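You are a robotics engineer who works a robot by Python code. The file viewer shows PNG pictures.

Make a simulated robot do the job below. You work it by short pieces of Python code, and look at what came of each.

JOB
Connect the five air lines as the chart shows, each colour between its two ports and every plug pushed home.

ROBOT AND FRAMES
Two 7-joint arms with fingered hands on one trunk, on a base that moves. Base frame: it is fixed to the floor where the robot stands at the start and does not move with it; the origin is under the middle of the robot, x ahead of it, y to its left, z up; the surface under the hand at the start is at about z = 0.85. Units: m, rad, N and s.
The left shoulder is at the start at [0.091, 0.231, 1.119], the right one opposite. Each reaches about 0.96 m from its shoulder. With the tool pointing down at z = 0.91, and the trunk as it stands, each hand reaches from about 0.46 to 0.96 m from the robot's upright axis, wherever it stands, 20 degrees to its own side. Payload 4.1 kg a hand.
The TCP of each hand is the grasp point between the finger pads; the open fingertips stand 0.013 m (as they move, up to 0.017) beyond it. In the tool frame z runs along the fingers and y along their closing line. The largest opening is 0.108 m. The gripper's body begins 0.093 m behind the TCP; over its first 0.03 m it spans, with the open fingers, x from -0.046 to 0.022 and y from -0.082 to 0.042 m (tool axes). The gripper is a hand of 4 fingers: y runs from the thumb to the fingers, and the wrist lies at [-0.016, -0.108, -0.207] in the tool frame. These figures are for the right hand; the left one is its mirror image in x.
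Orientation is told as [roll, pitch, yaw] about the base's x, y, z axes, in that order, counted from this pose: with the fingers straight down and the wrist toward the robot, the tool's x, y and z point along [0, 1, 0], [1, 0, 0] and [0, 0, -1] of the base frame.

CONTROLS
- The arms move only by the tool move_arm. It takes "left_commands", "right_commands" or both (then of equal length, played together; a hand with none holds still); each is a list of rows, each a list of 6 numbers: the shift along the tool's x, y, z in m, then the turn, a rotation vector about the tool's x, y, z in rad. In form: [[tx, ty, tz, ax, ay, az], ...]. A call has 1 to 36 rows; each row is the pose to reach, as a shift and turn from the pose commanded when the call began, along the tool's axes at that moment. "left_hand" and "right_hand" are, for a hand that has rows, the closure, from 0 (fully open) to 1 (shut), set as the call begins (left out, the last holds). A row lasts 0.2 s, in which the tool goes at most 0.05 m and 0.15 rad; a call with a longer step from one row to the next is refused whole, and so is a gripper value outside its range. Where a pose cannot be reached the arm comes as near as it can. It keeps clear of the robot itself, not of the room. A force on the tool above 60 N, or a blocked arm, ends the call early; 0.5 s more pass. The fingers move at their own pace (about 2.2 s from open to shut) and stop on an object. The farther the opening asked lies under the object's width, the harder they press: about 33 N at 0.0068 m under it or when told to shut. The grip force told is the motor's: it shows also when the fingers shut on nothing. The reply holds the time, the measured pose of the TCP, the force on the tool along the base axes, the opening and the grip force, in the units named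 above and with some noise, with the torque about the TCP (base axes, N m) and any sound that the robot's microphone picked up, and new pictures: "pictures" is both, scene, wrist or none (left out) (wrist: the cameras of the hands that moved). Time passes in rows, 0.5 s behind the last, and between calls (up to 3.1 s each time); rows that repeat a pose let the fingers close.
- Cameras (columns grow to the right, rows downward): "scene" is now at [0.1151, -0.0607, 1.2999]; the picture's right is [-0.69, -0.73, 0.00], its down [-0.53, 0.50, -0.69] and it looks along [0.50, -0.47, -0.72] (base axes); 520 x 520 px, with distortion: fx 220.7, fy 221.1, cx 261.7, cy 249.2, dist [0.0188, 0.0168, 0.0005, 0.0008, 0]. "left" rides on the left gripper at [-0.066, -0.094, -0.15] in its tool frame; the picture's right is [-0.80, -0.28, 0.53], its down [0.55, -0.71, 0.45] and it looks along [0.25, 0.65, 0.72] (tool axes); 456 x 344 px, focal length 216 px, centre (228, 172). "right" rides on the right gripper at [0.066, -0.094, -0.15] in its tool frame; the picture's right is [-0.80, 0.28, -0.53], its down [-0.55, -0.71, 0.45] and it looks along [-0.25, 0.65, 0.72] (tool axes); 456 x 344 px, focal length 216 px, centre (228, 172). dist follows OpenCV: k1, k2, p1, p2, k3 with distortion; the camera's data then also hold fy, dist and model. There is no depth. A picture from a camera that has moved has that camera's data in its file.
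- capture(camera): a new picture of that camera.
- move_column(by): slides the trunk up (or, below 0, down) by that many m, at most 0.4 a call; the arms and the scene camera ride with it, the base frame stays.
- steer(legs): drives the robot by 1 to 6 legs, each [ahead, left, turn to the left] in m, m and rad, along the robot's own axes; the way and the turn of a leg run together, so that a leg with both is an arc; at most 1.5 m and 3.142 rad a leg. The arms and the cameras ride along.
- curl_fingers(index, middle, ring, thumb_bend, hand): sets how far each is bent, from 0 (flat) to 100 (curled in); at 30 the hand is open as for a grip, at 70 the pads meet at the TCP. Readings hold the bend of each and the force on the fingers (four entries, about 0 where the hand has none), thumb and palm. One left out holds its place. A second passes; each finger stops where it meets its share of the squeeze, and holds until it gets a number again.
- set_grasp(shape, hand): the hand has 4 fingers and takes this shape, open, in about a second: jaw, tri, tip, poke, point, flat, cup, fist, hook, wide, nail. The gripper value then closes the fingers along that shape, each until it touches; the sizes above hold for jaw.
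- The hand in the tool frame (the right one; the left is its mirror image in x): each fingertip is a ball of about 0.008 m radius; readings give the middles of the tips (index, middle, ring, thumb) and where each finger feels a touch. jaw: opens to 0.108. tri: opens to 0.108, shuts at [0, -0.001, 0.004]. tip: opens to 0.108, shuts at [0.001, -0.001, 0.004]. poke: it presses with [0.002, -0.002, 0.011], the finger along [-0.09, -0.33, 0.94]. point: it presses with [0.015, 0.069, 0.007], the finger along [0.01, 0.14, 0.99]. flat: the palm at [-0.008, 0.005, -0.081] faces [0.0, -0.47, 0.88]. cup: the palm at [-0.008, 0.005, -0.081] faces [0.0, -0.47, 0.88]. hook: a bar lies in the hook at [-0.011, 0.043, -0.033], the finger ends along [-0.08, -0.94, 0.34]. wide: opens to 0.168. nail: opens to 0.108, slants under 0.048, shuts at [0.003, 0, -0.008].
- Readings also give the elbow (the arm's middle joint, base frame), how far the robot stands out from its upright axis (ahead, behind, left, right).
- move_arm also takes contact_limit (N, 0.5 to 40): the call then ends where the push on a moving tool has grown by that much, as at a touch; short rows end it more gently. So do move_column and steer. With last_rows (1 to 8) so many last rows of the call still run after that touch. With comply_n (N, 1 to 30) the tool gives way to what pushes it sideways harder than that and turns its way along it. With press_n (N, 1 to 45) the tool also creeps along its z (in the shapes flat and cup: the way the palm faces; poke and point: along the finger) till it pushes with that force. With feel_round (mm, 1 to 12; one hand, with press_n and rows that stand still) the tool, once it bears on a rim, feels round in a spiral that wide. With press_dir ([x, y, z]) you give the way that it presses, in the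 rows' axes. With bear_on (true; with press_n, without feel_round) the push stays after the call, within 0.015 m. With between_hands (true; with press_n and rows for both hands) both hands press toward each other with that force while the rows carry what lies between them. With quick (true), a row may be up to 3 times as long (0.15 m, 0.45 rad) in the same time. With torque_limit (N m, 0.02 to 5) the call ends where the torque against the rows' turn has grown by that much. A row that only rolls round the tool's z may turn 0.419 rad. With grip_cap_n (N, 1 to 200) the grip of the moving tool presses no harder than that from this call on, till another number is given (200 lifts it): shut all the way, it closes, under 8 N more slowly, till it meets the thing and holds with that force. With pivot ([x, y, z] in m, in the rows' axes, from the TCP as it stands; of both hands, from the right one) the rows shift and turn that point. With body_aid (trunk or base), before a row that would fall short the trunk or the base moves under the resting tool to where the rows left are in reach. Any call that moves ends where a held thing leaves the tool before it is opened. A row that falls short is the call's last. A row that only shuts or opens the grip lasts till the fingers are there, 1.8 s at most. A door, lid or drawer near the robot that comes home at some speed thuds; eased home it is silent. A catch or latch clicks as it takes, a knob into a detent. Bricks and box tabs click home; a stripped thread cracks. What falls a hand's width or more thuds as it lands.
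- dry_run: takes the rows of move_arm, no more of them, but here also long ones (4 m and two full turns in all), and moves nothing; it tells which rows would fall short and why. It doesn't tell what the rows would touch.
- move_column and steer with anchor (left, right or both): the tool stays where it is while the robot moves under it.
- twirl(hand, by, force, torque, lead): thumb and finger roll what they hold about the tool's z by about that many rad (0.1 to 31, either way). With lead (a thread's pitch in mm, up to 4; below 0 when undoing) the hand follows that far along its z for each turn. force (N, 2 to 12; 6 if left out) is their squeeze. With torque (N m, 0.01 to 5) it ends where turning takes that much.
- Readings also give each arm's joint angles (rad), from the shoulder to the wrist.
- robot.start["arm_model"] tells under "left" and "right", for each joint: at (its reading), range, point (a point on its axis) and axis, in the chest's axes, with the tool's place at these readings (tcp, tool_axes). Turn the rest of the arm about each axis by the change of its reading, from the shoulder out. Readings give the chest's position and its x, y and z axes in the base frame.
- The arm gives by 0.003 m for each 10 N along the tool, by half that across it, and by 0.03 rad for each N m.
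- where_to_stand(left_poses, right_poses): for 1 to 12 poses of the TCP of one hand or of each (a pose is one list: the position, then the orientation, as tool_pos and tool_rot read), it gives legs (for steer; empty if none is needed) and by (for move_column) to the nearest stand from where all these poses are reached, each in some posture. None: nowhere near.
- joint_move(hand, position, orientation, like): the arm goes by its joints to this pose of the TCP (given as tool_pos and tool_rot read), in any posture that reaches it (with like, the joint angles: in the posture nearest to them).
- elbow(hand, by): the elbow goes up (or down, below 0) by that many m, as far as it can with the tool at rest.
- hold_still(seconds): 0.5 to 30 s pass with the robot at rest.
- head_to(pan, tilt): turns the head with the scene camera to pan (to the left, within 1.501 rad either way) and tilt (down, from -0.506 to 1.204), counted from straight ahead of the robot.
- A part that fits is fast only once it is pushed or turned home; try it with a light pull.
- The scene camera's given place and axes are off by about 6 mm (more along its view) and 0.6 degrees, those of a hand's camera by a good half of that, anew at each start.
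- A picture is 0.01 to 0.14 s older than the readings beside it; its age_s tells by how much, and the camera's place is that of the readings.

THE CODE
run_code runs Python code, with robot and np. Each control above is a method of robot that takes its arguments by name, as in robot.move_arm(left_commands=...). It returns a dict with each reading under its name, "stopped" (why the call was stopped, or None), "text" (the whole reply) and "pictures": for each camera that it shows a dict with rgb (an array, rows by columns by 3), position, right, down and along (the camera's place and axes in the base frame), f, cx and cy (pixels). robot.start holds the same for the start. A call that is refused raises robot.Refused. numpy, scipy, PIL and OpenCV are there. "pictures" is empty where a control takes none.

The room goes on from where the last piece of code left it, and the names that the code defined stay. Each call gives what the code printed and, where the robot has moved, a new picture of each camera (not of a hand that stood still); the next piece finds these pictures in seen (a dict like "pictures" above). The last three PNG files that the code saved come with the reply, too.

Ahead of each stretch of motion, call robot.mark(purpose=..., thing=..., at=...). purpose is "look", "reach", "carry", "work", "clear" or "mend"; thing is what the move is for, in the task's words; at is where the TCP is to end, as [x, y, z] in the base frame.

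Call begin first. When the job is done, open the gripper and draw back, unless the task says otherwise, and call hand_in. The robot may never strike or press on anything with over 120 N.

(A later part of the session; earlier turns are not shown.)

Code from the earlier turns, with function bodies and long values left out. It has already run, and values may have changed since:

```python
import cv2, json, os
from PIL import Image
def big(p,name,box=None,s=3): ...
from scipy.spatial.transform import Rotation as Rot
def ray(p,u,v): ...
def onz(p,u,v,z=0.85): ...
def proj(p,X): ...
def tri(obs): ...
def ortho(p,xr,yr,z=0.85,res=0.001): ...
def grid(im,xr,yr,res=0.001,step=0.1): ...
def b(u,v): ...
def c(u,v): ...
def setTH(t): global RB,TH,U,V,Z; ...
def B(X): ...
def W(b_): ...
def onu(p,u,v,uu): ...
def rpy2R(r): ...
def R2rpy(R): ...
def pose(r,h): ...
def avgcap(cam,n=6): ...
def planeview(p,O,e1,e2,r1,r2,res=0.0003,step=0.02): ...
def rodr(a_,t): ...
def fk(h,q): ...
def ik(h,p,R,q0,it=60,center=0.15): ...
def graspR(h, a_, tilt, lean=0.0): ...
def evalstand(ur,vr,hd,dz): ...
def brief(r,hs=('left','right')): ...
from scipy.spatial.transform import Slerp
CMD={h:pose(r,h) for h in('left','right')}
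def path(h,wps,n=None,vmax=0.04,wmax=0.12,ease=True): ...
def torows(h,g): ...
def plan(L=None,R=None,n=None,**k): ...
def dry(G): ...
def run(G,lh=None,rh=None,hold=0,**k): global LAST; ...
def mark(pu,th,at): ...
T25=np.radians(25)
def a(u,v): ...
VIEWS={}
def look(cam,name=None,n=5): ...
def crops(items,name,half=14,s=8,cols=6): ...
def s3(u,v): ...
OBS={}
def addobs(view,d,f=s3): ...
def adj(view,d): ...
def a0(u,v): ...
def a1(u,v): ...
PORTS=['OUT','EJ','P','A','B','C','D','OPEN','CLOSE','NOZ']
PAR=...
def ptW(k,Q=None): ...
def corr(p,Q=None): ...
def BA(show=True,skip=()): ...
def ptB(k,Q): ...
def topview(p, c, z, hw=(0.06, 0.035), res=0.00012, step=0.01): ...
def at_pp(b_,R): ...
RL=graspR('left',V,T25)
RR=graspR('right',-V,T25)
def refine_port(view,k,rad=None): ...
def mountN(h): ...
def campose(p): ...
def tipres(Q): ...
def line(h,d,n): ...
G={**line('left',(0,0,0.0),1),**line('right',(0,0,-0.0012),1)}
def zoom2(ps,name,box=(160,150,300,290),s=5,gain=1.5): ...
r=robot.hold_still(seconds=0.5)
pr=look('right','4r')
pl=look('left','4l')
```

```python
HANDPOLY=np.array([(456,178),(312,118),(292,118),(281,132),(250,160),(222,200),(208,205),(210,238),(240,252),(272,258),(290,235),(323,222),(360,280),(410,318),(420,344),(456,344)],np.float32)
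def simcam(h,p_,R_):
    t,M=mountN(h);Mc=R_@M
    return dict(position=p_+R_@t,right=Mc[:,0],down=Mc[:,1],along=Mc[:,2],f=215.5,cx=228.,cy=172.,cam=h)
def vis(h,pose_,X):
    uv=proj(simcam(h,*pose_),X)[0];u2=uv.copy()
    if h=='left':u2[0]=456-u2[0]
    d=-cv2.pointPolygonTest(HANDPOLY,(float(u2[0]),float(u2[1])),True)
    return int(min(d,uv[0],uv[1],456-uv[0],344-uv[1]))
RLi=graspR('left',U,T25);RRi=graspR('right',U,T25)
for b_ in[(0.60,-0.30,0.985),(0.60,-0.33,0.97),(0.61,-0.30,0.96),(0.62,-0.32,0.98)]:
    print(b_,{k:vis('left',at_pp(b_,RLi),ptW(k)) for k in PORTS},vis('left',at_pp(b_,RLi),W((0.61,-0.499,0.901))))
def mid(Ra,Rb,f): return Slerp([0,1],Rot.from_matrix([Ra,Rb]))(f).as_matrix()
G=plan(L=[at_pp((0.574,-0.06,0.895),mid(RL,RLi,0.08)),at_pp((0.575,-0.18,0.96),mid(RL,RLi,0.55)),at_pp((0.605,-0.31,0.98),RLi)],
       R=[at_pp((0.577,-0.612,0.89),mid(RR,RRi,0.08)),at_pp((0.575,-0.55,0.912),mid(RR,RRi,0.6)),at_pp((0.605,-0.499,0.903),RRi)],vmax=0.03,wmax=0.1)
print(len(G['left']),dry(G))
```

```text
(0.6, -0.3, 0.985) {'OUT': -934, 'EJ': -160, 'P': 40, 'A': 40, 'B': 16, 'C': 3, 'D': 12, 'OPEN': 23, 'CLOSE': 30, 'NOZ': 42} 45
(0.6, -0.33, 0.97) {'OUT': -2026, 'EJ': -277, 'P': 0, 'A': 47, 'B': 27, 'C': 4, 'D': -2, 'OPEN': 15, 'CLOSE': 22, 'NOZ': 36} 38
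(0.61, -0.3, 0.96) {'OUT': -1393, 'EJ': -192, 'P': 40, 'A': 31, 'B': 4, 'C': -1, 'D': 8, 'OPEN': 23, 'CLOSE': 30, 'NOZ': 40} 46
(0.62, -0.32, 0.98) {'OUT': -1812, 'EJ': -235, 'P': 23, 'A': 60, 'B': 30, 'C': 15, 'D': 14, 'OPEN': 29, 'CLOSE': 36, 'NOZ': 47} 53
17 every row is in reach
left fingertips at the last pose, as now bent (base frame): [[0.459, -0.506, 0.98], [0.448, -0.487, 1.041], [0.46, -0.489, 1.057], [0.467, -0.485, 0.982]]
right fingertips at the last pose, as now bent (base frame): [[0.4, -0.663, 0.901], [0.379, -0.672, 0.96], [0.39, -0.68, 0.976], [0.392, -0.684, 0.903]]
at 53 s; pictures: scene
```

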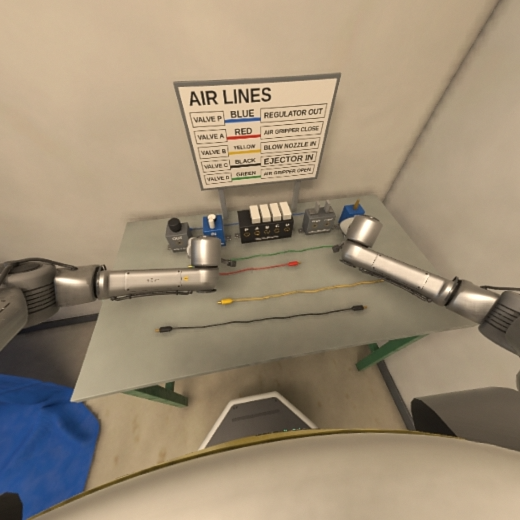

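```python
G=plan(L=[at_pp((0.574,-0.06,0.895),mid(RL,RLi,0.08)),at_pp((0.578,-0.18,0.96),mid(RL,RLi,0.55)),at_pp((0.615,-0.315,0.98),RLi)],
       R=[at_pp((0.577,-0.612,0.89),mid(RR,RRi,0.08)),at_pp((0.575,-0.55,0.912),mid(RR,RRi,0.6)),at_pp((0.608,-0.499,0.904),RRi)],vmax=0.03,wmax=0.1)
mark('carry','green line to air gripper OPEN',G['right'][-1][0])
r=run(G);brief(r)
def fing(r,hs=('left','right')):
    for h in hs:print(h,r[h+'_finger forces'],r[h+'_fingertips'][0],r[h+'_fingertips'][3],r.get(h+'_touch'))
fing(r)
pl=look('left','5l');pr=look('right','5r');R5=r
for p_ in(pl,pr):print('cam',B(campose(p_)[0]))
big(pl,'a.png');big(pr,'b.png')
```

```text
t 53.8 stopped stopped in row 3 (left hand): the held thing left the tool; the commanded pose is now the measured one
left B [ 0.5744 -0.0549  0.8903] rpy [0.444, 0.005, -0.437] F(uvz) [ 0.2 -0.3  0.4] w 0.0 gf 20.4 q [0.962, 0.609, -1.51, 1.822, 0.298, -1.602, 1.356] elbow [0.36 0.2  1.15]
right B [ 0.5755 -0.6111  0.8882] rpy [-0.435, 0.0, -0.247] F(uvz) [ 0.4 -0.4  0.1] w 0.0057 gf 14.6 q [0.351, 0.946, -0.749, 1.812, 0.178, -1.15, 0.688] elbow [ 0.16 -0.71  1.11]
left [0.1, 0.0, 0.0, 0.1, 0.1, 0.1] [-0.0024, 0.0051, 0.0043] [-0.0009, -0.0077, 0.004] None
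right [0.1, 0.1, 0.0, 0.0, 0.0, 0.0] [0.0041, 0.0031, 0.0026] [0.0013, -0.0072, 0.0011] None
cam [ 0.5738 -0.0553  0.8893]
cam [ 0.5752 -0.6118  0.8868]
at 61 s; pictures: scene, right, left, a.png, b.png
```

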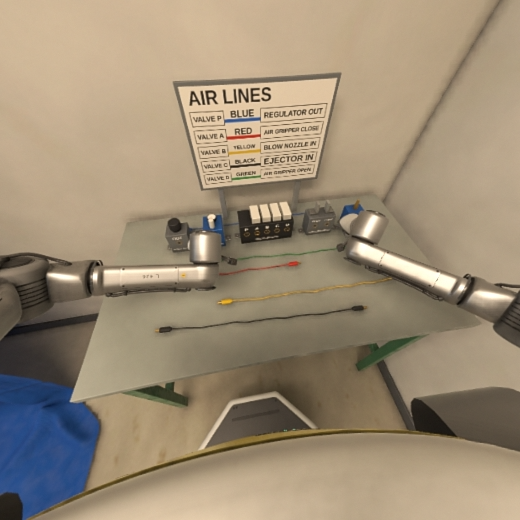

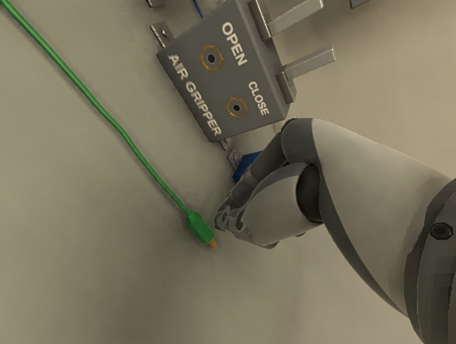

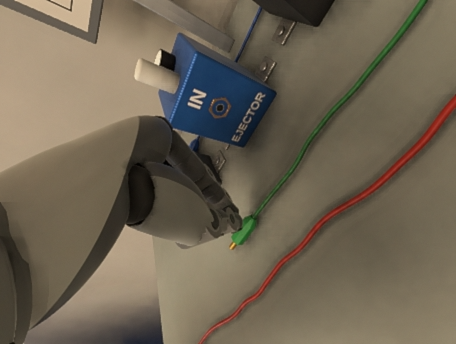

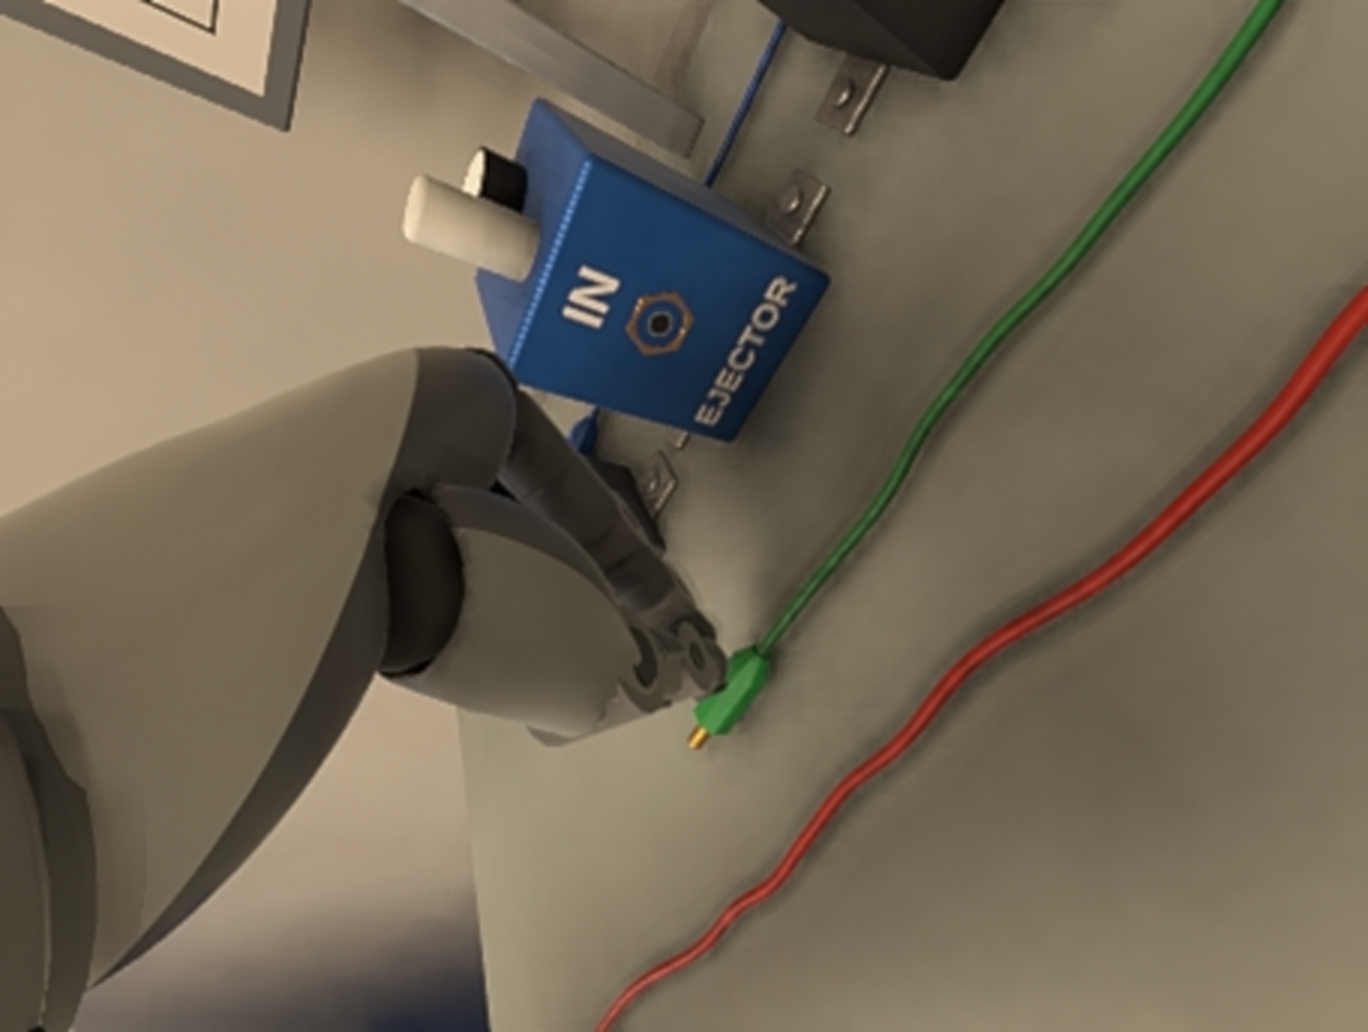

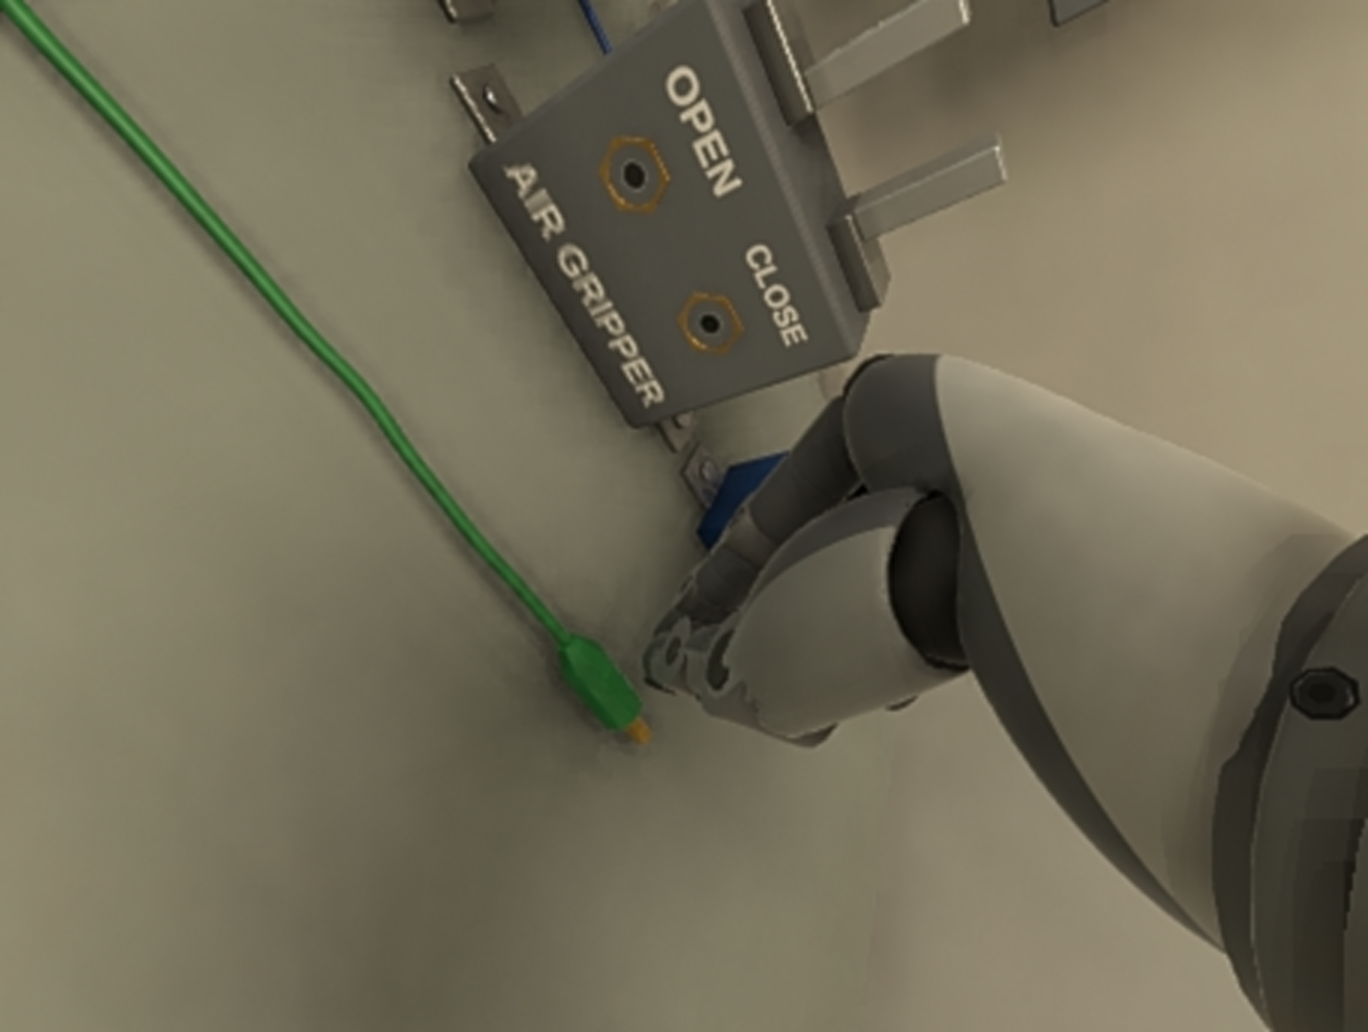

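```python
mark('mend','green line plugs',CMD['right'][0])
r=robot.set_grasp(shape='nail',hand='right')
r=robot.set_grasp(shape='nail',hand='left');LAST=r
brief(r)
for h in('left','right'):print(r[h+'_fingertips'],r[h+'_bend'])
addobs('5l',dict(EJ=(659,324),ejBR=(831,279),ejBL=(734,441),ejTR=(591,154),ejTRb=(538,97),vBL=(951,80),chBL=(287,131)))
addobs('5r',dict(OPEN=(634,175),CLOSE=(710,323),grBL=(467,161),grBR=(633,430),grTR=(857,357),nzBL=(696,531),chBR=(1054,26)))
for v,k in list(OBS):
    if k in PORTS and v[0] in '5': print(v,k,refine_port(v,k))
BA()
pl=look('left','6l');pr=look('right','6r')
Image.fromarray(np.vstack([topview(pl,(0.575,-0.042),PAR['zt']+0.0065),topview(pr,(0.578,-0.624),PAR['zt']+0.0065)])).save('c.png')
```

```text
t 64.0 stopped None
left B [ 0.5732 -0.0557  0.8901] rpy [0.442, 0.004, -0.438] F(uvz) [ 0.1 -0.7 -0.5] w 0.1041 gf 0.0 q [0.96, 0.609, -1.511, 1.824, 0.297, -1.602, 1.356] elbow [0.35 0.2  1.16]
right B [ 0.575  -0.6113  0.8876] rpy [-0.435, -0.002, -0.247] F(uvz) [0.4 0.1 0.1] w 0.1079 gf 0.0 q [0.349, 0.946, -0.749, 1.812, 0.176, -1.15, 0.688] elbow [ 0.16 -0.71  1.11]
[[-0.0003, 0.0574, 0.0048], [0.0089, -0.0039, -0.0521], [0.027, -0.0081, -0.0594], [0.0072, -0.0552, 0.0044]] [31.0, 94.0, 95.0, 30.0]
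[[-0.0006, 0.0618, 0.0022], [-0.0095, -0.0041, -0.0509], [-0.027, -0.0071, -0.0601], [-0.0069, -0.0613, 0.0025]] [30.0, 93.0, 95.0, 24.0]
5l EJ [ 0.2214 -0.1153]
5r OPEN [-0.0665  0.0994]
5r CLOSE [-0.1726  0.1188]
dth=5.0±1.9 uf=651.0±0.9 zt=852.6±0.8 zp=901.4±0.8 ztop=941.0±1.2 OUT=8.6±0.9 EJ=-116.7±0.9 P=-235.9±0.8 pitch=38.2±0.2 OPEN=-499.1±0.6 CLOSE=-547.0±0.6 NOZ=-658.1±0.9 rgL=44.2±1.1 rgR=-28.3±1.0 rgb=708.7±1.4 ejL=-83.7±0.9 ejR=-151.0±0.9 ejb=726.6±1.5 vL=-212.7±0.9 vR=-413.3±0.9 vb=737.2±2.4 grL=-471.9±0.7 grR=-573.6±0.7 grb=730.0±100.0 nzL=-626.0±0.9 nzR=-687.8±1.3 nzb=699.3±1.7 left0=1.4±0.7 left1=-1.8±0.9 left2=-1.7±1.2 left3=-9.9±3.1 left4=0.3±1.9 left5=7.7±1.8 left6=-1.7±2.3 right0=-0.1±0.8 right1=-0.6±0.7 right2=-6.3±1.0 right3=3.6±1.6 right4=-10.0±2.0 right5=-3.0±1.4 right6=-1.0±2.0 scene0=7.7±2.8 scene1=6.6±2.9 scene2=13.4±2.1 scene3=5.4±3.7 scene4=1.3±3.3 scene5=2.2±2.0 scene6=0.2±2.0 chBL_u=793.1±1.4 chBL_v=-91.8±1.1 chBL_z=1010.4±1.0 gLtip_u=575.1±1.1 gLtip_v=-14.6±1.1 gLtip_z=858.5±1.1 chBR_u=794.6±3.6 chBR_v=-531.4±0.9 chBR_z=1009.5±1.0 gRtip_u=578.0±1.2 gRtip_v=-651.3±1.4 gRtip_z=859.0±1.1 rRtip_u=523.1±1.3 rRtip_v=-413.2±1.3 rRtip_z=858.9±1.1 rLtip_u=519.7±1.7 rLtip_v=224.7±1.5 rLtip_z=859.0±1.1 rgdu=0.1±0.6 rgdz=-0.1±0.4 rgdt=-0.3±1.1 ejdu=-0.2±0.5 ejdz=0.6±0.5 ejdt=0.1±1.0 grdu=-0.1±0.5 grdz=0.0±0.4 grdt=0.1±1.1 nzdu=-0.1±0.6 nzdz=-0.3±0.5 nzdt=-0.1±1.2 vdu=0.2±0.4 vdz=-0.1±0.4 vdt=0.2±1.5 gLrear_u=574.5±1.1 gLrear_v=-63.0±1.1 gLrear_z=859.1±1.1 gRrear_u=578.0±1.1 gRrear_v=-603.6±1.1 gRrear_z=858.9±1.1
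0l rms 0.48 {'rgTR': [1.5, 0.2]}
0r rms 0.47 {'OUT': [0.5, 0.2], 'vBR': [-0.0, 1.5], 'vTL': [-1.1, -0.3], 'grBL': [-0.7, 1.2], 'nzBL': [-1.1, 0.5]}
0s rms 0.41 {'P': [0.1, 0.5], 'rRtip': [0.5, -1.4]}
1s rms 0.23 {}
2l rms 0.62 {'EJ': [-1.0, -0.3], 'ejTR': [0.1, -1.2], 'ejTL': [-1.3, -0.3], 'vBL': [-1.2, -0.2], 'chBL': [-1.4, -0.4]}
2r rms 0.36 {'vBR': [-1.1, 0.5]}
3l rms 0.43 {}
3r rms 0.42 {'OPEN': [-0.7, 0.1], 'CLOSE': [-0.7, -0.1]}
5l rms 0.48 {}
5r rms 0.53 {'OPEN': [0.6, 0.0], 'CLOSE': [0.5, 0.1], 'nzBL': [1.0, 0.1]}
at 64 s; pictures: scene, right, left, c.png
```

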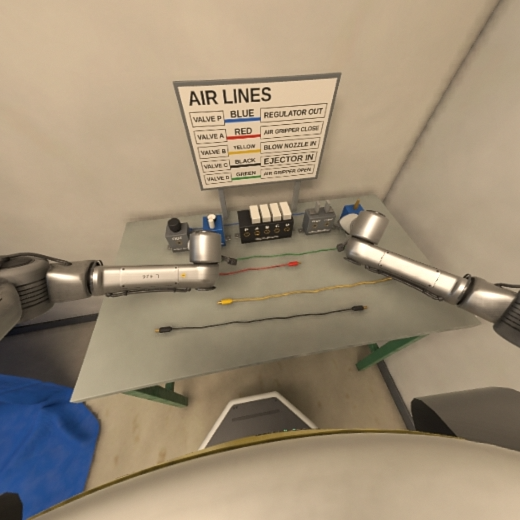

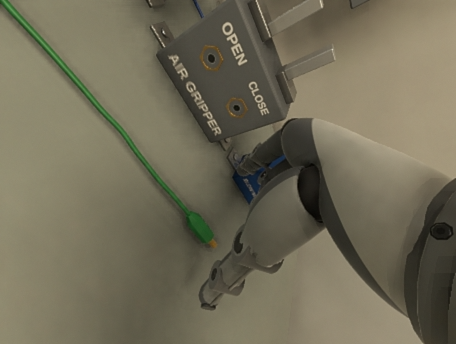

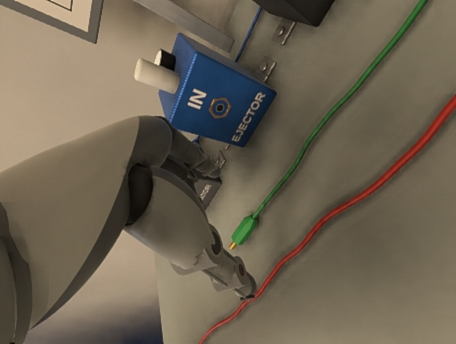

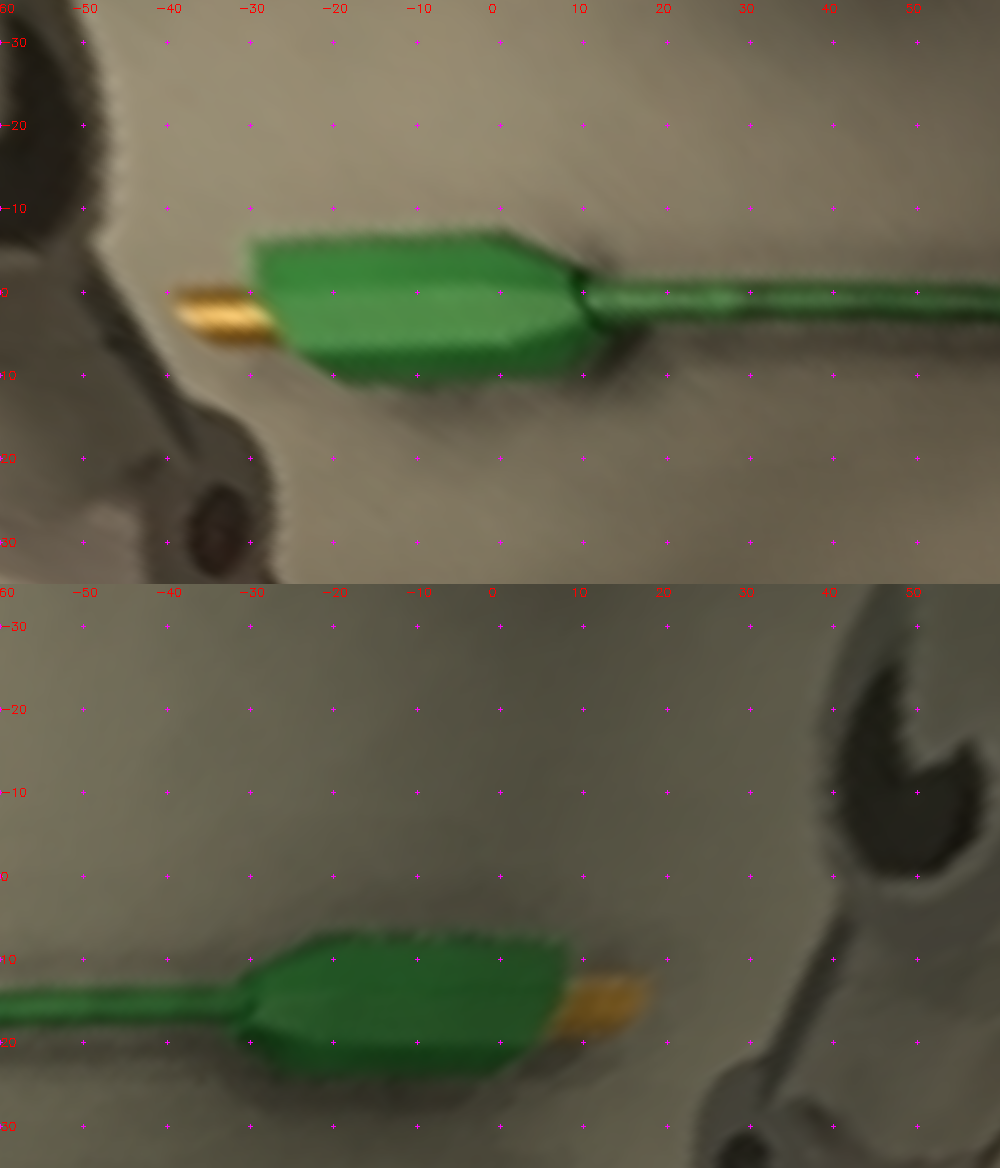

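```python
TT=np.radians(18)
def dirv(ang): return np.cos(ang)*U+np.sin(ang)*V
PP=np.array([0,0,-0.006])
RL=graspR('left',dirv(np.radians(92)),TT);RR=graspR('right',dirv(np.radians(-90)),TT)
G=plan(L=[at_pp((0.573,-0.034,0.880),RL)],R=[at_pp((0.5627,-0.612,0.880),RR)],n=6)
mark('mend','green line plugs',G['right'][-1][0])
r=run(G,lh=0.76,rh=0.76,hold=3);brief(r)
for h in('left','right'):print(r[h+'_fingertips'],r[h+'_bend'])
pl=look('left','7l');pr=look('right','7r')
zoom2([pl,pr],'a.png')
```

```text
t 66.3 stopped None
left B [ 0.5711 -0.0326  0.8752] rpy [0.314, -0.002, -0.314] F(uvz) [-0.2 -0.7 -1.5] w 0.0245 gf 0.2 q [0.892, 0.67, -1.456, 1.834, 0.291, -1.534, 1.464] elbow [0.34 0.23 1.14]
right B [ 0.5621 -0.6138  0.8736] rpy [-0.318, -0.003, -0.349] F(uvz) [0.7 1.  0.1] w 0.0246 gf 0.0 q [0.3, 0.934, -0.689, 1.808, 0.225, -1.136, 0.766] elbow [ 0.14 -0.71  1.1 ]
[[-0.0017, 0.0199, -0.0066], [0.0099, -0.0042, -0.0509], [0.027, -0.0081, -0.0594], [-0.0003, -0.0211, -0.0092]] [70.0, 93.0, 95.0, 30.0]
[[0.0014, 0.019, -0.0085], [-0.0101, -0.0036, -0.0507], [-0.027, -0.0071, -0.0601], [-0.0006, -0.0208, -0.0092]] [70.0, 93.0, 95.0, 30.0]
at 66 s; pictures: scene, right, left, a.png
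```

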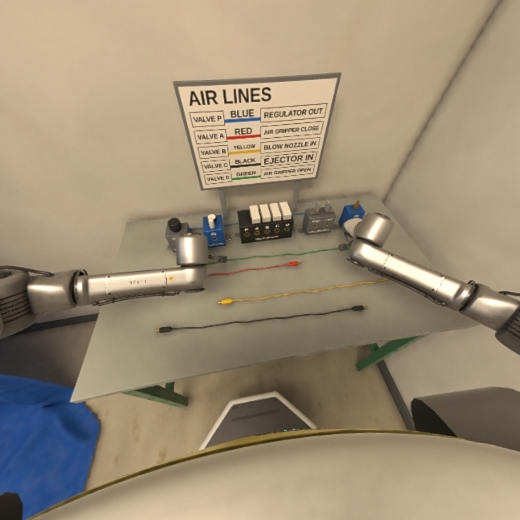

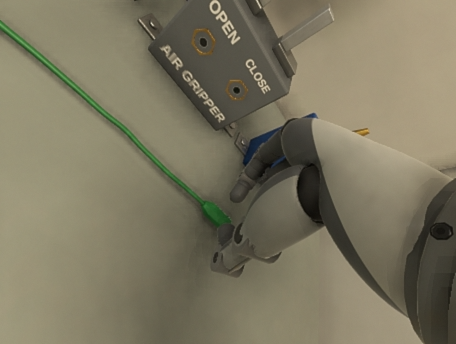

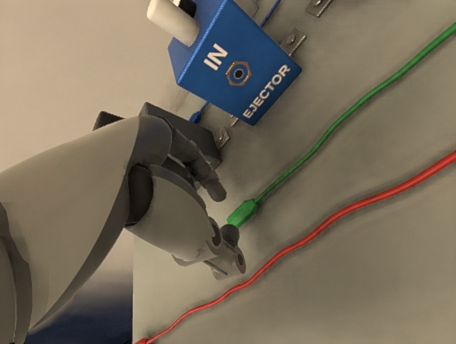

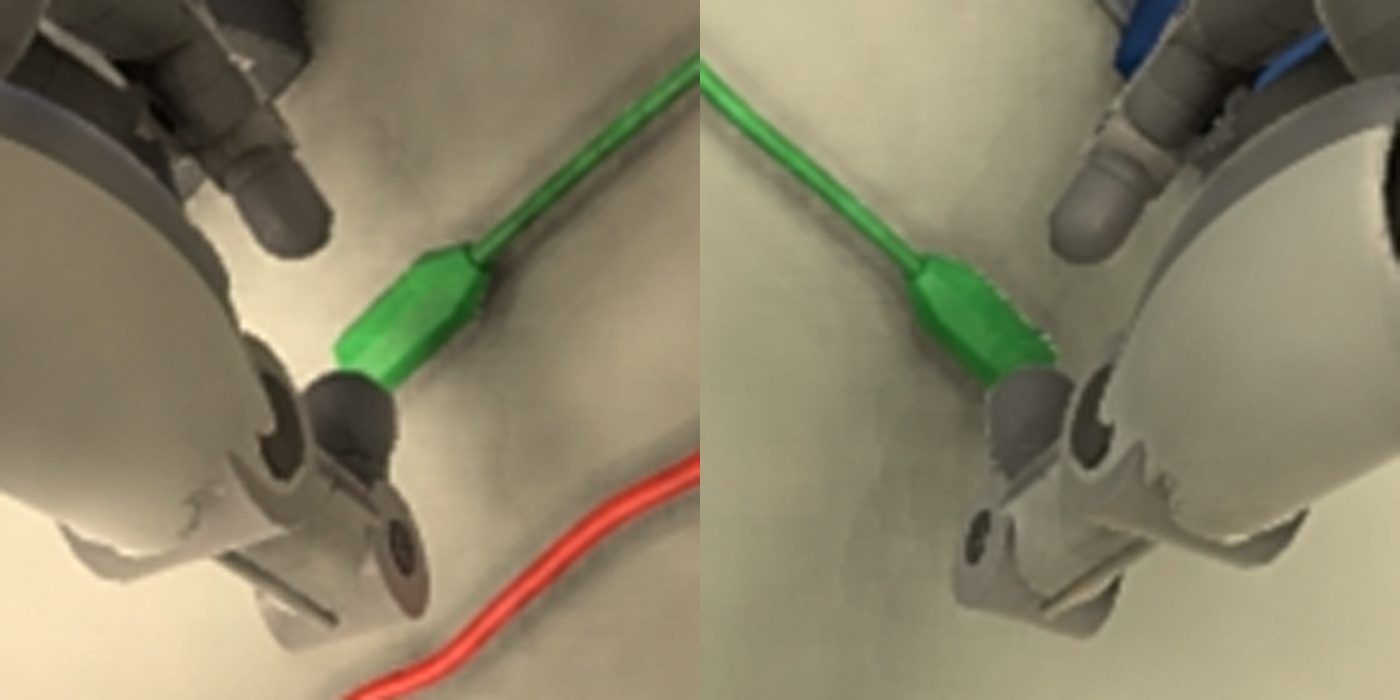

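```python
PP=np.array([0,-0.0007,-0.0085])
mark('mend','green line right plug',at_pp((0.5627,-0.612,0.860),RR)[0])
r=run(plan(R=[at_pp((0.5627,-0.612,0.8645),RR)],n=3));brief(r,['right'])
def downdir(h): return [float(x) for x in CMD[h][1].T@(-Z)]
r=run(line('right',(0,0,0),4),press_n=3,press_dir=downdir('right'));brief(r,['right']);fing(r,['right']);print(r['text'][:10], r.get('right_mean force'))
```

```text
t 67.3 stopped None
right B [ 0.563  -0.6148  0.8556] rpy [-0.318, -0.001, -0.349] F(uvz) [-0.1  0.6 -0.7] w 0.0257 gf 0.0 q [0.293, 0.909, -0.698, 1.765, 0.199, -1.103, 0.766] elbow [ 0.14 -0.71  1.09]
t 68.4 stopped None
right B [ 0.5619 -0.614   0.8531] rpy [-0.317, -0.005, -0.347] F(uvz) [ 1.3 -1.1  1.4] w 0.0263 gf 0.0 q [0.29, 0.904, -0.698, 1.756, 0.19, -1.093, 0.768] elbow [ 0.14 -0.7   1.09]
right [1.8, 0.0, 0.0, 0.0, 0.0, 0.0] [0.0023, 0.021, -0.0079] [-0.0001, -0.0218, -0.0091] [[0.0043, 0.0174, 0.001], None, None, None]
t: 68.4
le [0.0, -0.21, 0.55]
at 68 s; pictures: scene, right
```

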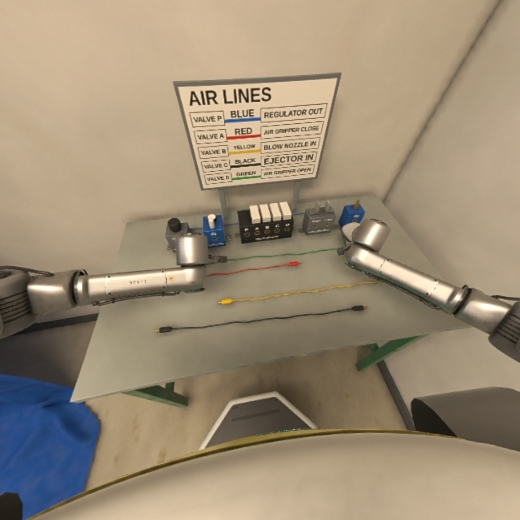

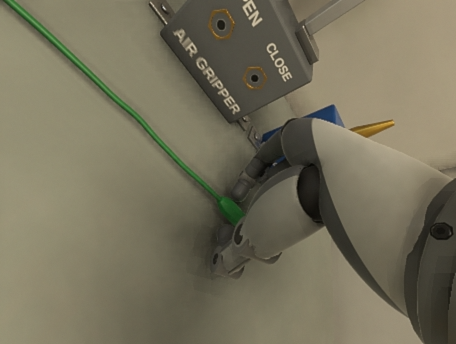

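```python
r=run(line('right',(0,0,0),4),press_n=3.5,press_dir=downdir('right'));brief(r,['right']);fing(r,['right']);print(r.get('right_mean force'))
r=run(line('right',(0,0,0),6),rh=1.0,grip_cap_n=5,press_n=3,press_dir=downdir('right'));brief(r,['right']);fing(r,['right']);print(r.get('right_mean force'))
pr=look('right','8r');zoom2([pr],'a.png')
```

```text
t 69.3 stopped None
right B [ 0.5623 -0.6141  0.8528] rpy [-0.317, -0.005, -0.347] F(uvz) [0.1 1.  2.4] w 0.0262 gf 0.1 q [0.29, 0.902, -0.698, 1.752, 0.19, -1.091, 0.768] elbow [ 0.14 -0.7   1.09]
right [3.1, 0.0, 0.1, 0.1, 0.1, 0.1] [0.0024, 0.0205, -0.0079] [-0.0001, -0.0218, -0.0091] [[0.0055, 0.0181, 0.0008], None, None, None]
[0.68, -0.28, 3.02]
t 71.5 stopped None
right B [ 0.5621 -0.6144  0.8527] rpy [-0.318, -0.004, -0.351] F(uvz) [0.9 0.1 3.5] w 0.0116 gf 5.2 q [0.29, 0.904, -0.698, 1.752, 0.192, -1.093, 0.768] elbow [ 0.14 -0.7   1.09]
right [5.9, 0.0, 0.0, 0.1, 4.3, 0.1] [0.0023, 0.0141, -0.0082] [0.0022, -0.0122, -0.0093] [[0.0042, 0.0092, -0.0049], None, None, [0.0027, -0.0065, -0.0083]]
[0.7, -0.38, 2.92]
at 72 s; pictures: scene, right, a.png
```

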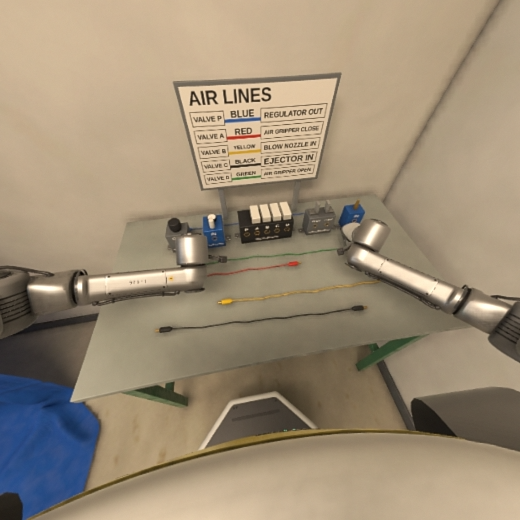

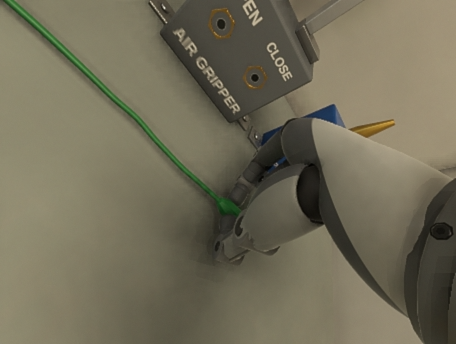

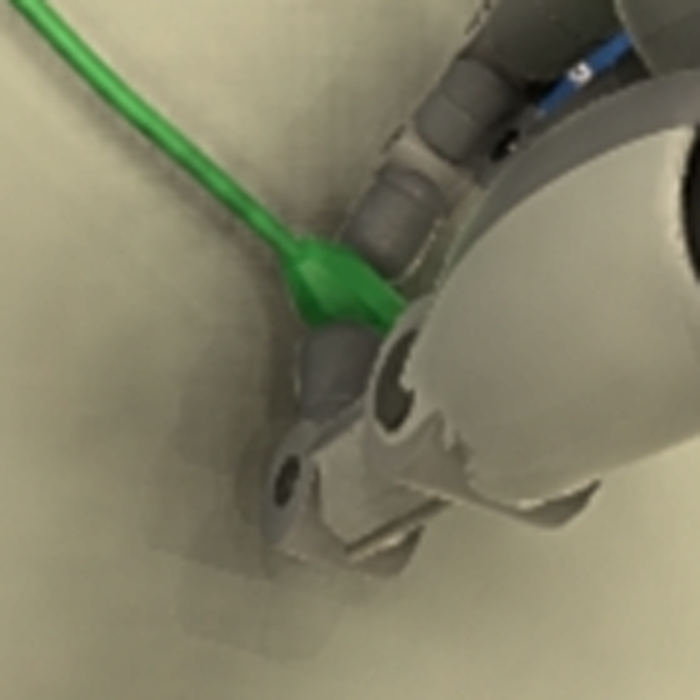

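```python
mark('carry','green line to air gripper OPEN',CMD['right'][0]+0.016*Z)
r=run(line('right',(0,0,0.016),3),hold=2);brief(r,['right']);fing(r,['right']);print(r.get('right_mean force'))
pr9=look('right','9r');zoom2([VIEWS['8r'],pr9],'a.png')
```

```text
t 72.6 stopped None
right B [ 0.5633 -0.614   0.867 ] rpy [-0.318, -0.004, -0.351] F(uvz) [-0.6 -0.1 -0.4] w 0.0125 gf 3.2 q [0.295, 0.922, -0.688, 1.791, 0.213, -1.124, 0.761] elbow [ 0.15 -0.71  1.1 ]
right [2.1, 0.0, 0.1, 0.0, 2.1, 0.0] [0.002, 0.0142, -0.009] [0.0005, -0.0128, -0.0086] [[0.0018, 0.008, -0.0076], None, None, [0.0017, -0.0072, -0.0099]]
[0.16, 0.25, 0.01]
at 73 s; pictures: scene, right, a.png
```

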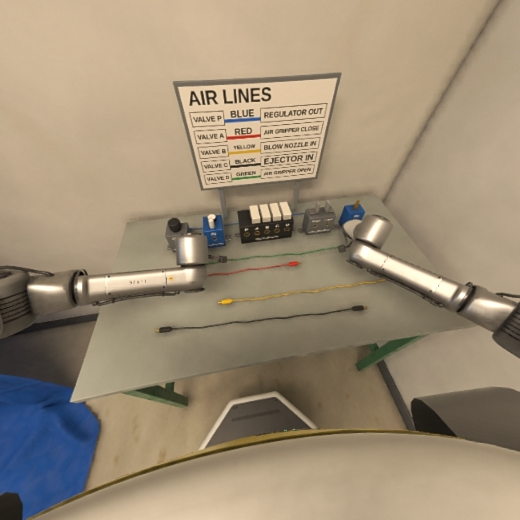

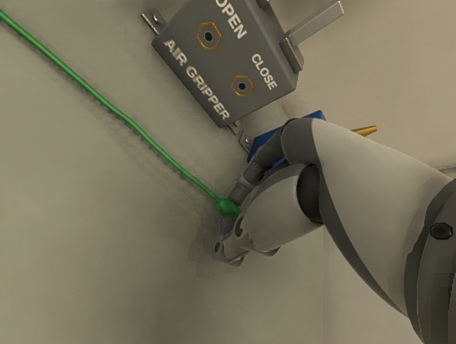

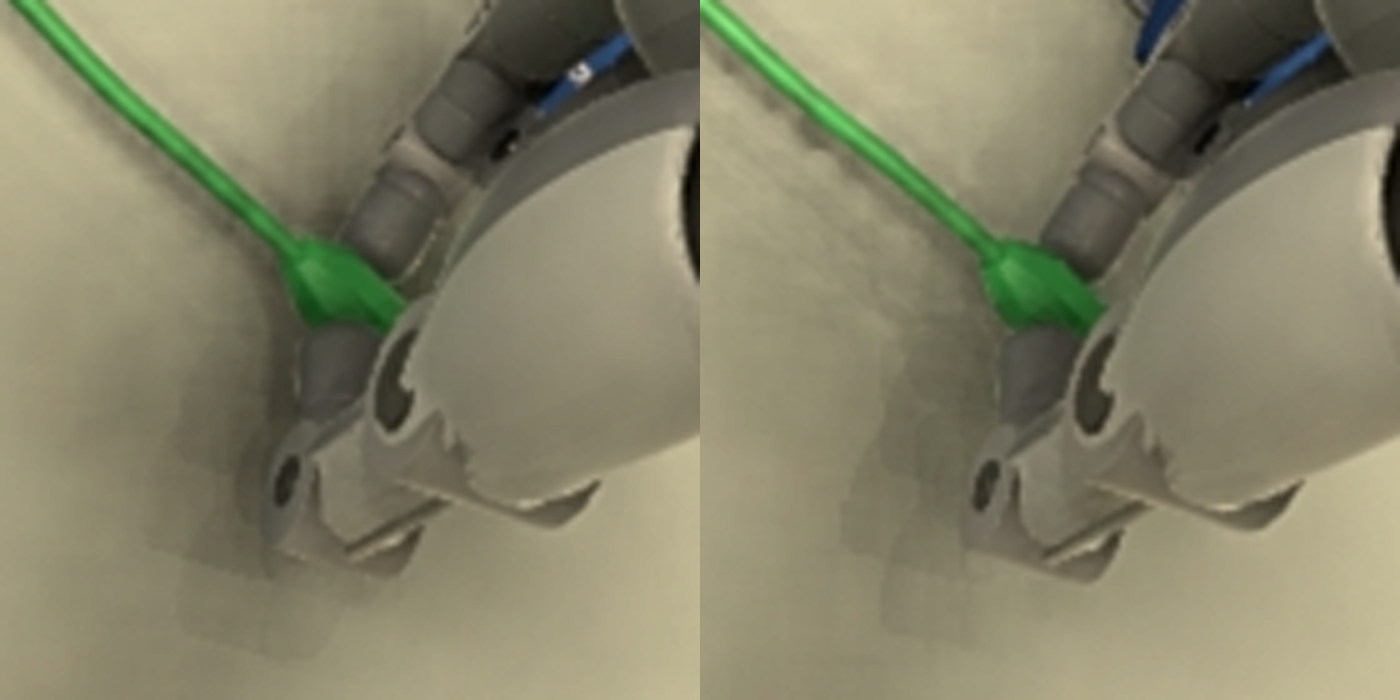

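```python
r=run(line('right',(0,0,0.0),4),rh=1.0,grip_cap_n=12);brief(r,['right']);fing(r,['right'])
pr=look('right','10r');zoom2([VIEWS['9r'],pr],'a.png')
```

```text
t 73.5 stopped None
right B [ 0.5634 -0.6139  0.8671] rpy [-0.318, -0.004, -0.351] F(uvz) [-0.3 -1.   0.2] w 0.0107 gf 5.6 q [0.295, 0.922, -0.688, 1.791, 0.213, -1.124, 0.761] elbow [ 0.15 -0.71  1.1 ]
right [4.6, 0.0, 0.0, 0.0, 4.5, 0.0] [0.0034, 0.0139, -0.0081] [0.0021, -0.012, -0.0083] [[0.0035, 0.0088, -0.0073], None, None, [0.0018, -0.0058, -0.0094]]
at 74 s; pictures: scene, a.png
```

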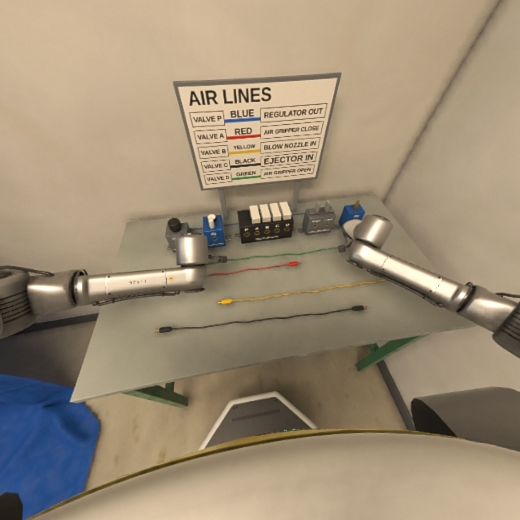

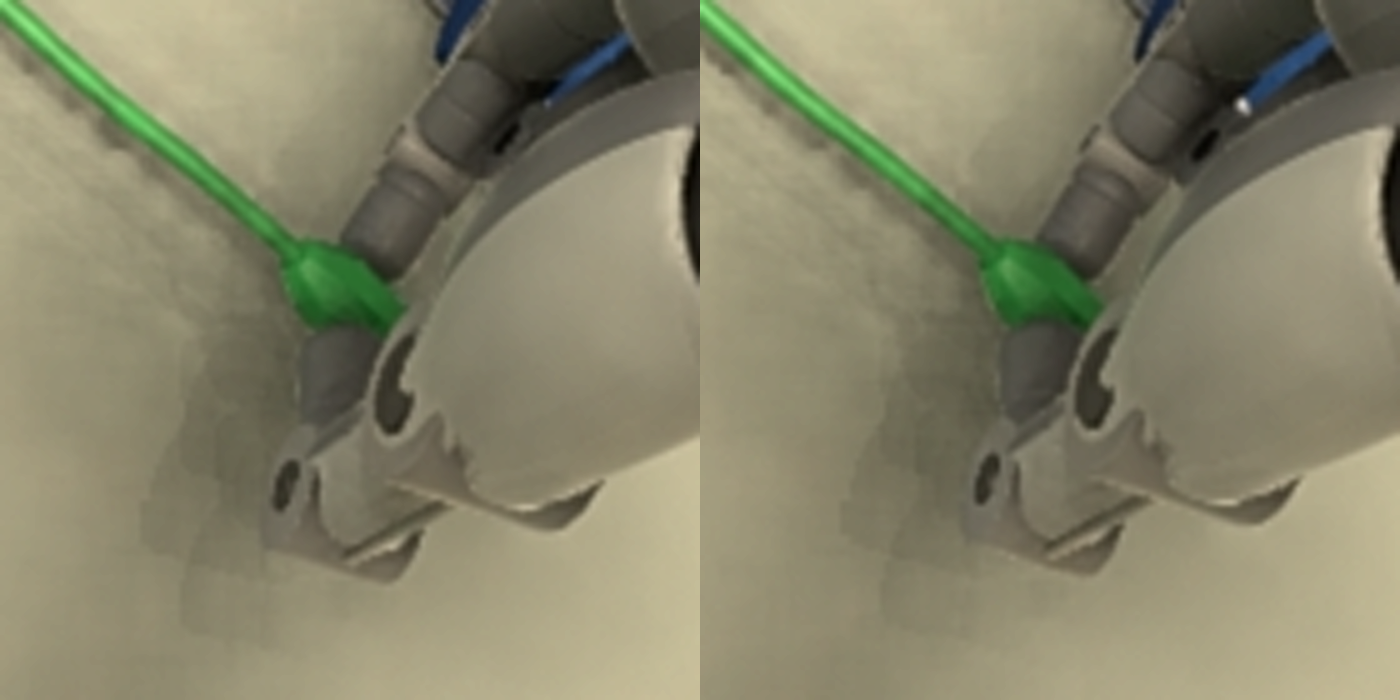

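```python
RL=graspR('left',dirv(np.radians(92)),TT,np.radians(-2.5))
mark('mend','green line left plug',at_pp((0.573,-0.034,0.860),RL)[0])
r=run(plan(L=[at_pp((0.5735,-0.034,0.8625),RL)],n=3));brief(r);fing(r)
r=run(line('left',(0,0,0),6),press_n=3.5,press_dir=downdir('left'));brief(r,['left']);fing(r,['left']);print(r.get('left_mean force'))
r=run(line('left',(0,0,0),5),lh=1.0,grip_cap_n=8,press_n=3,press_dir=downdir('left'));brief(r);fing(r);print(r.get('left_mean force'))
pl=look('left','11l');pr=look('right','11r');zoom2([pl,pr],'a.png')
```

```text
t 74.5 stopped None
left B [ 0.5738 -0.0313  0.8538] rpy [0.31, -0.042, -0.315] F(uvz) [ 0.5 -0.   0.4] w 0.0249 gf 0.0 q [0.859, 0.653, -1.477, 1.785, 0.211, -1.496, 1.496] elbow [0.33 0.22 1.13]
right B [ 0.5633 -0.614   0.8671] rpy [-0.318, -0.004, -0.351] F(uvz) [-0.1 -0.8 -0.4] w 0.0108 gf 5.4 q [0.295, 0.922, -0.688, 1.791, 0.213, -1.124, 0.761] elbow [ 0.15 -0.71  1.1 ]
left [0.0, 0.1, 0.0, 0.0, 0.0, 0.1] [-0.0015, 0.0207, -0.0065] [-0.0003, -0.0211, -0.0092] None
right [4.7, 0.1, 0.1, 0.0, 4.6, 0.1] [0.0034, 0.0139, -0.0081] [0.0021, -0.012, -0.0083] [[0.0032, 0.009, -0.0084], None, None, [0.0021, -0.0046, -0.0089]]
t 75.9 stopped None
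left B [ 0.5745 -0.0319  0.8527] rpy [0.31, -0.042, -0.315] F(uvz) [-0.4  1.   4.3] w 0.0271 gf 0.0 q [0.855, 0.651, -1.477, 1.78, 0.208, -1.492, 1.496] elbow [0.33 0.22 1.13]
left [0.1, 0.1, 0.1, 0.1, 3.9, 0.0] [-0.0005, 0.0206, -0.0085] [-0.0003, -0.0211, -0.0092] [None, None, None, [-0.0044, -0.017, -0.0004]]
[0.22, 0.95, 2.5]
t 78.0 stopped None
left B [ 0.5746 -0.0317  0.8527] rpy [0.309, -0.046, -0.314] F(uvz) [-1.3  0.4  2.3] w 0.0105 gf 8.2 q [0.855, 0.653, -1.477, 1.78, 0.208, -1.492, 1.497] elbow [0.33 0.22 1.13]
right B [ 0.5633 -0.614   0.8671] rpy [-0.318, -0.004, -0.351] F(uvz) [-0.2  0.8 -0.1] w 0.0109 gf 5.6 q [0.295, 0.922, -0.688, 1.791, 0.213, -1.124, 0.761] elbow [ 0.14 -0.7   1.1 ]
left [7.5, 0.1, 0.0, 0.0, 8.9, 0.1] [-0.0028, 0.013, -0.0083] [-0.0021, -0.0121, -0.0093] [[-0.0028, 0.0085, -0.0075], None, None, [-0.0017, -0.0073, -0.0057]]
right [4.6, 0.0, 0.0, 0.0, 4.6, 0.1] [0.0034, 0.0139, -0.0081] [0.0021, -0.012, -0.0083] [[0.002, 0.0092, -0.0074], None, None, [0.0026, -0.005, -0.0088]]
[0.41, 0.25, 2.92]
at 78 s; pictures: scene, left, a.png
```

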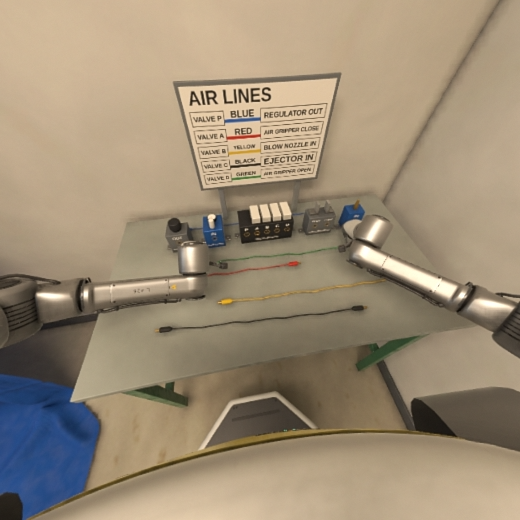

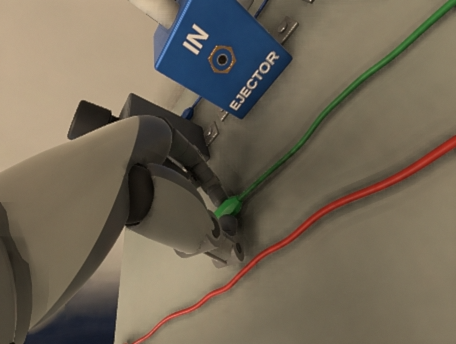

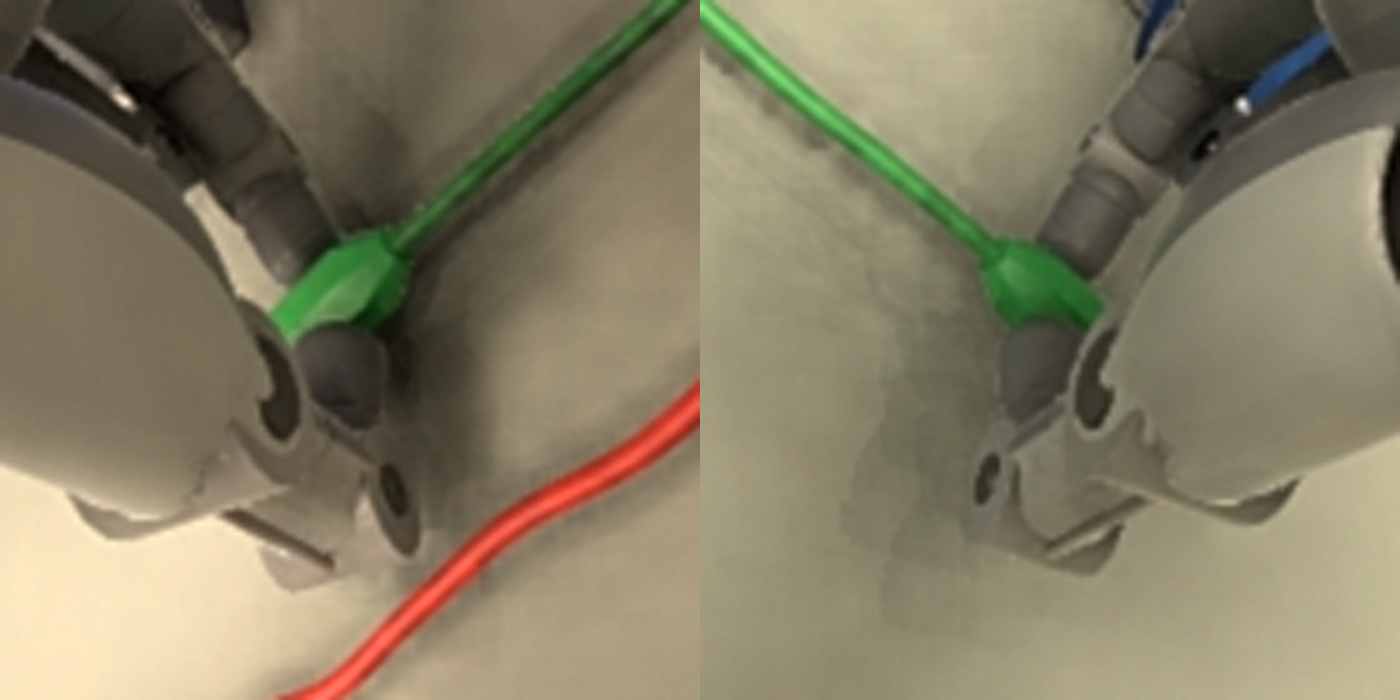

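```python
mark('carry','green line to valve D',CMD['left'][0]+0.016*Z)
r=run(line('left',(0,0,0.018),3),hold=1);brief(r,['left']);fing(r)
pl=look('left','12l');zoom2([VIEWS['11l'],pl],'a.png')
```

```text
t 79.2 stopped None
left B [ 0.5727 -0.0311  0.8692] rpy [0.309, -0.046, -0.314] F(uvz) [-0.5 -0.4  0.6] w 0.0101 gf 3.5 q [0.866, 0.667, -1.457, 1.824, 0.225, -1.525, 1.484] elbow [0.33 0.23 1.14]
left [3.4, 0.1, 0.0, 0.0, 3.2, 0.0] [-0.0034, 0.0129, -0.0071] [-0.0012, -0.0133, -0.0091] [[-0.0027, 0.0077, -0.0081], None, None, [-0.0016, -0.0062, -0.0096]]
right [4.9, 0.1, 0.0, 0.1, 4.9, 0.0] [0.0034, 0.0139, -0.0081] [0.0021, -0.012, -0.0083] [[0.0017, 0.0072, -0.0081], None, None, [0.0026, -0.0046, -0.0093]]
at 79 s; pictures: scene, left, a.png
```

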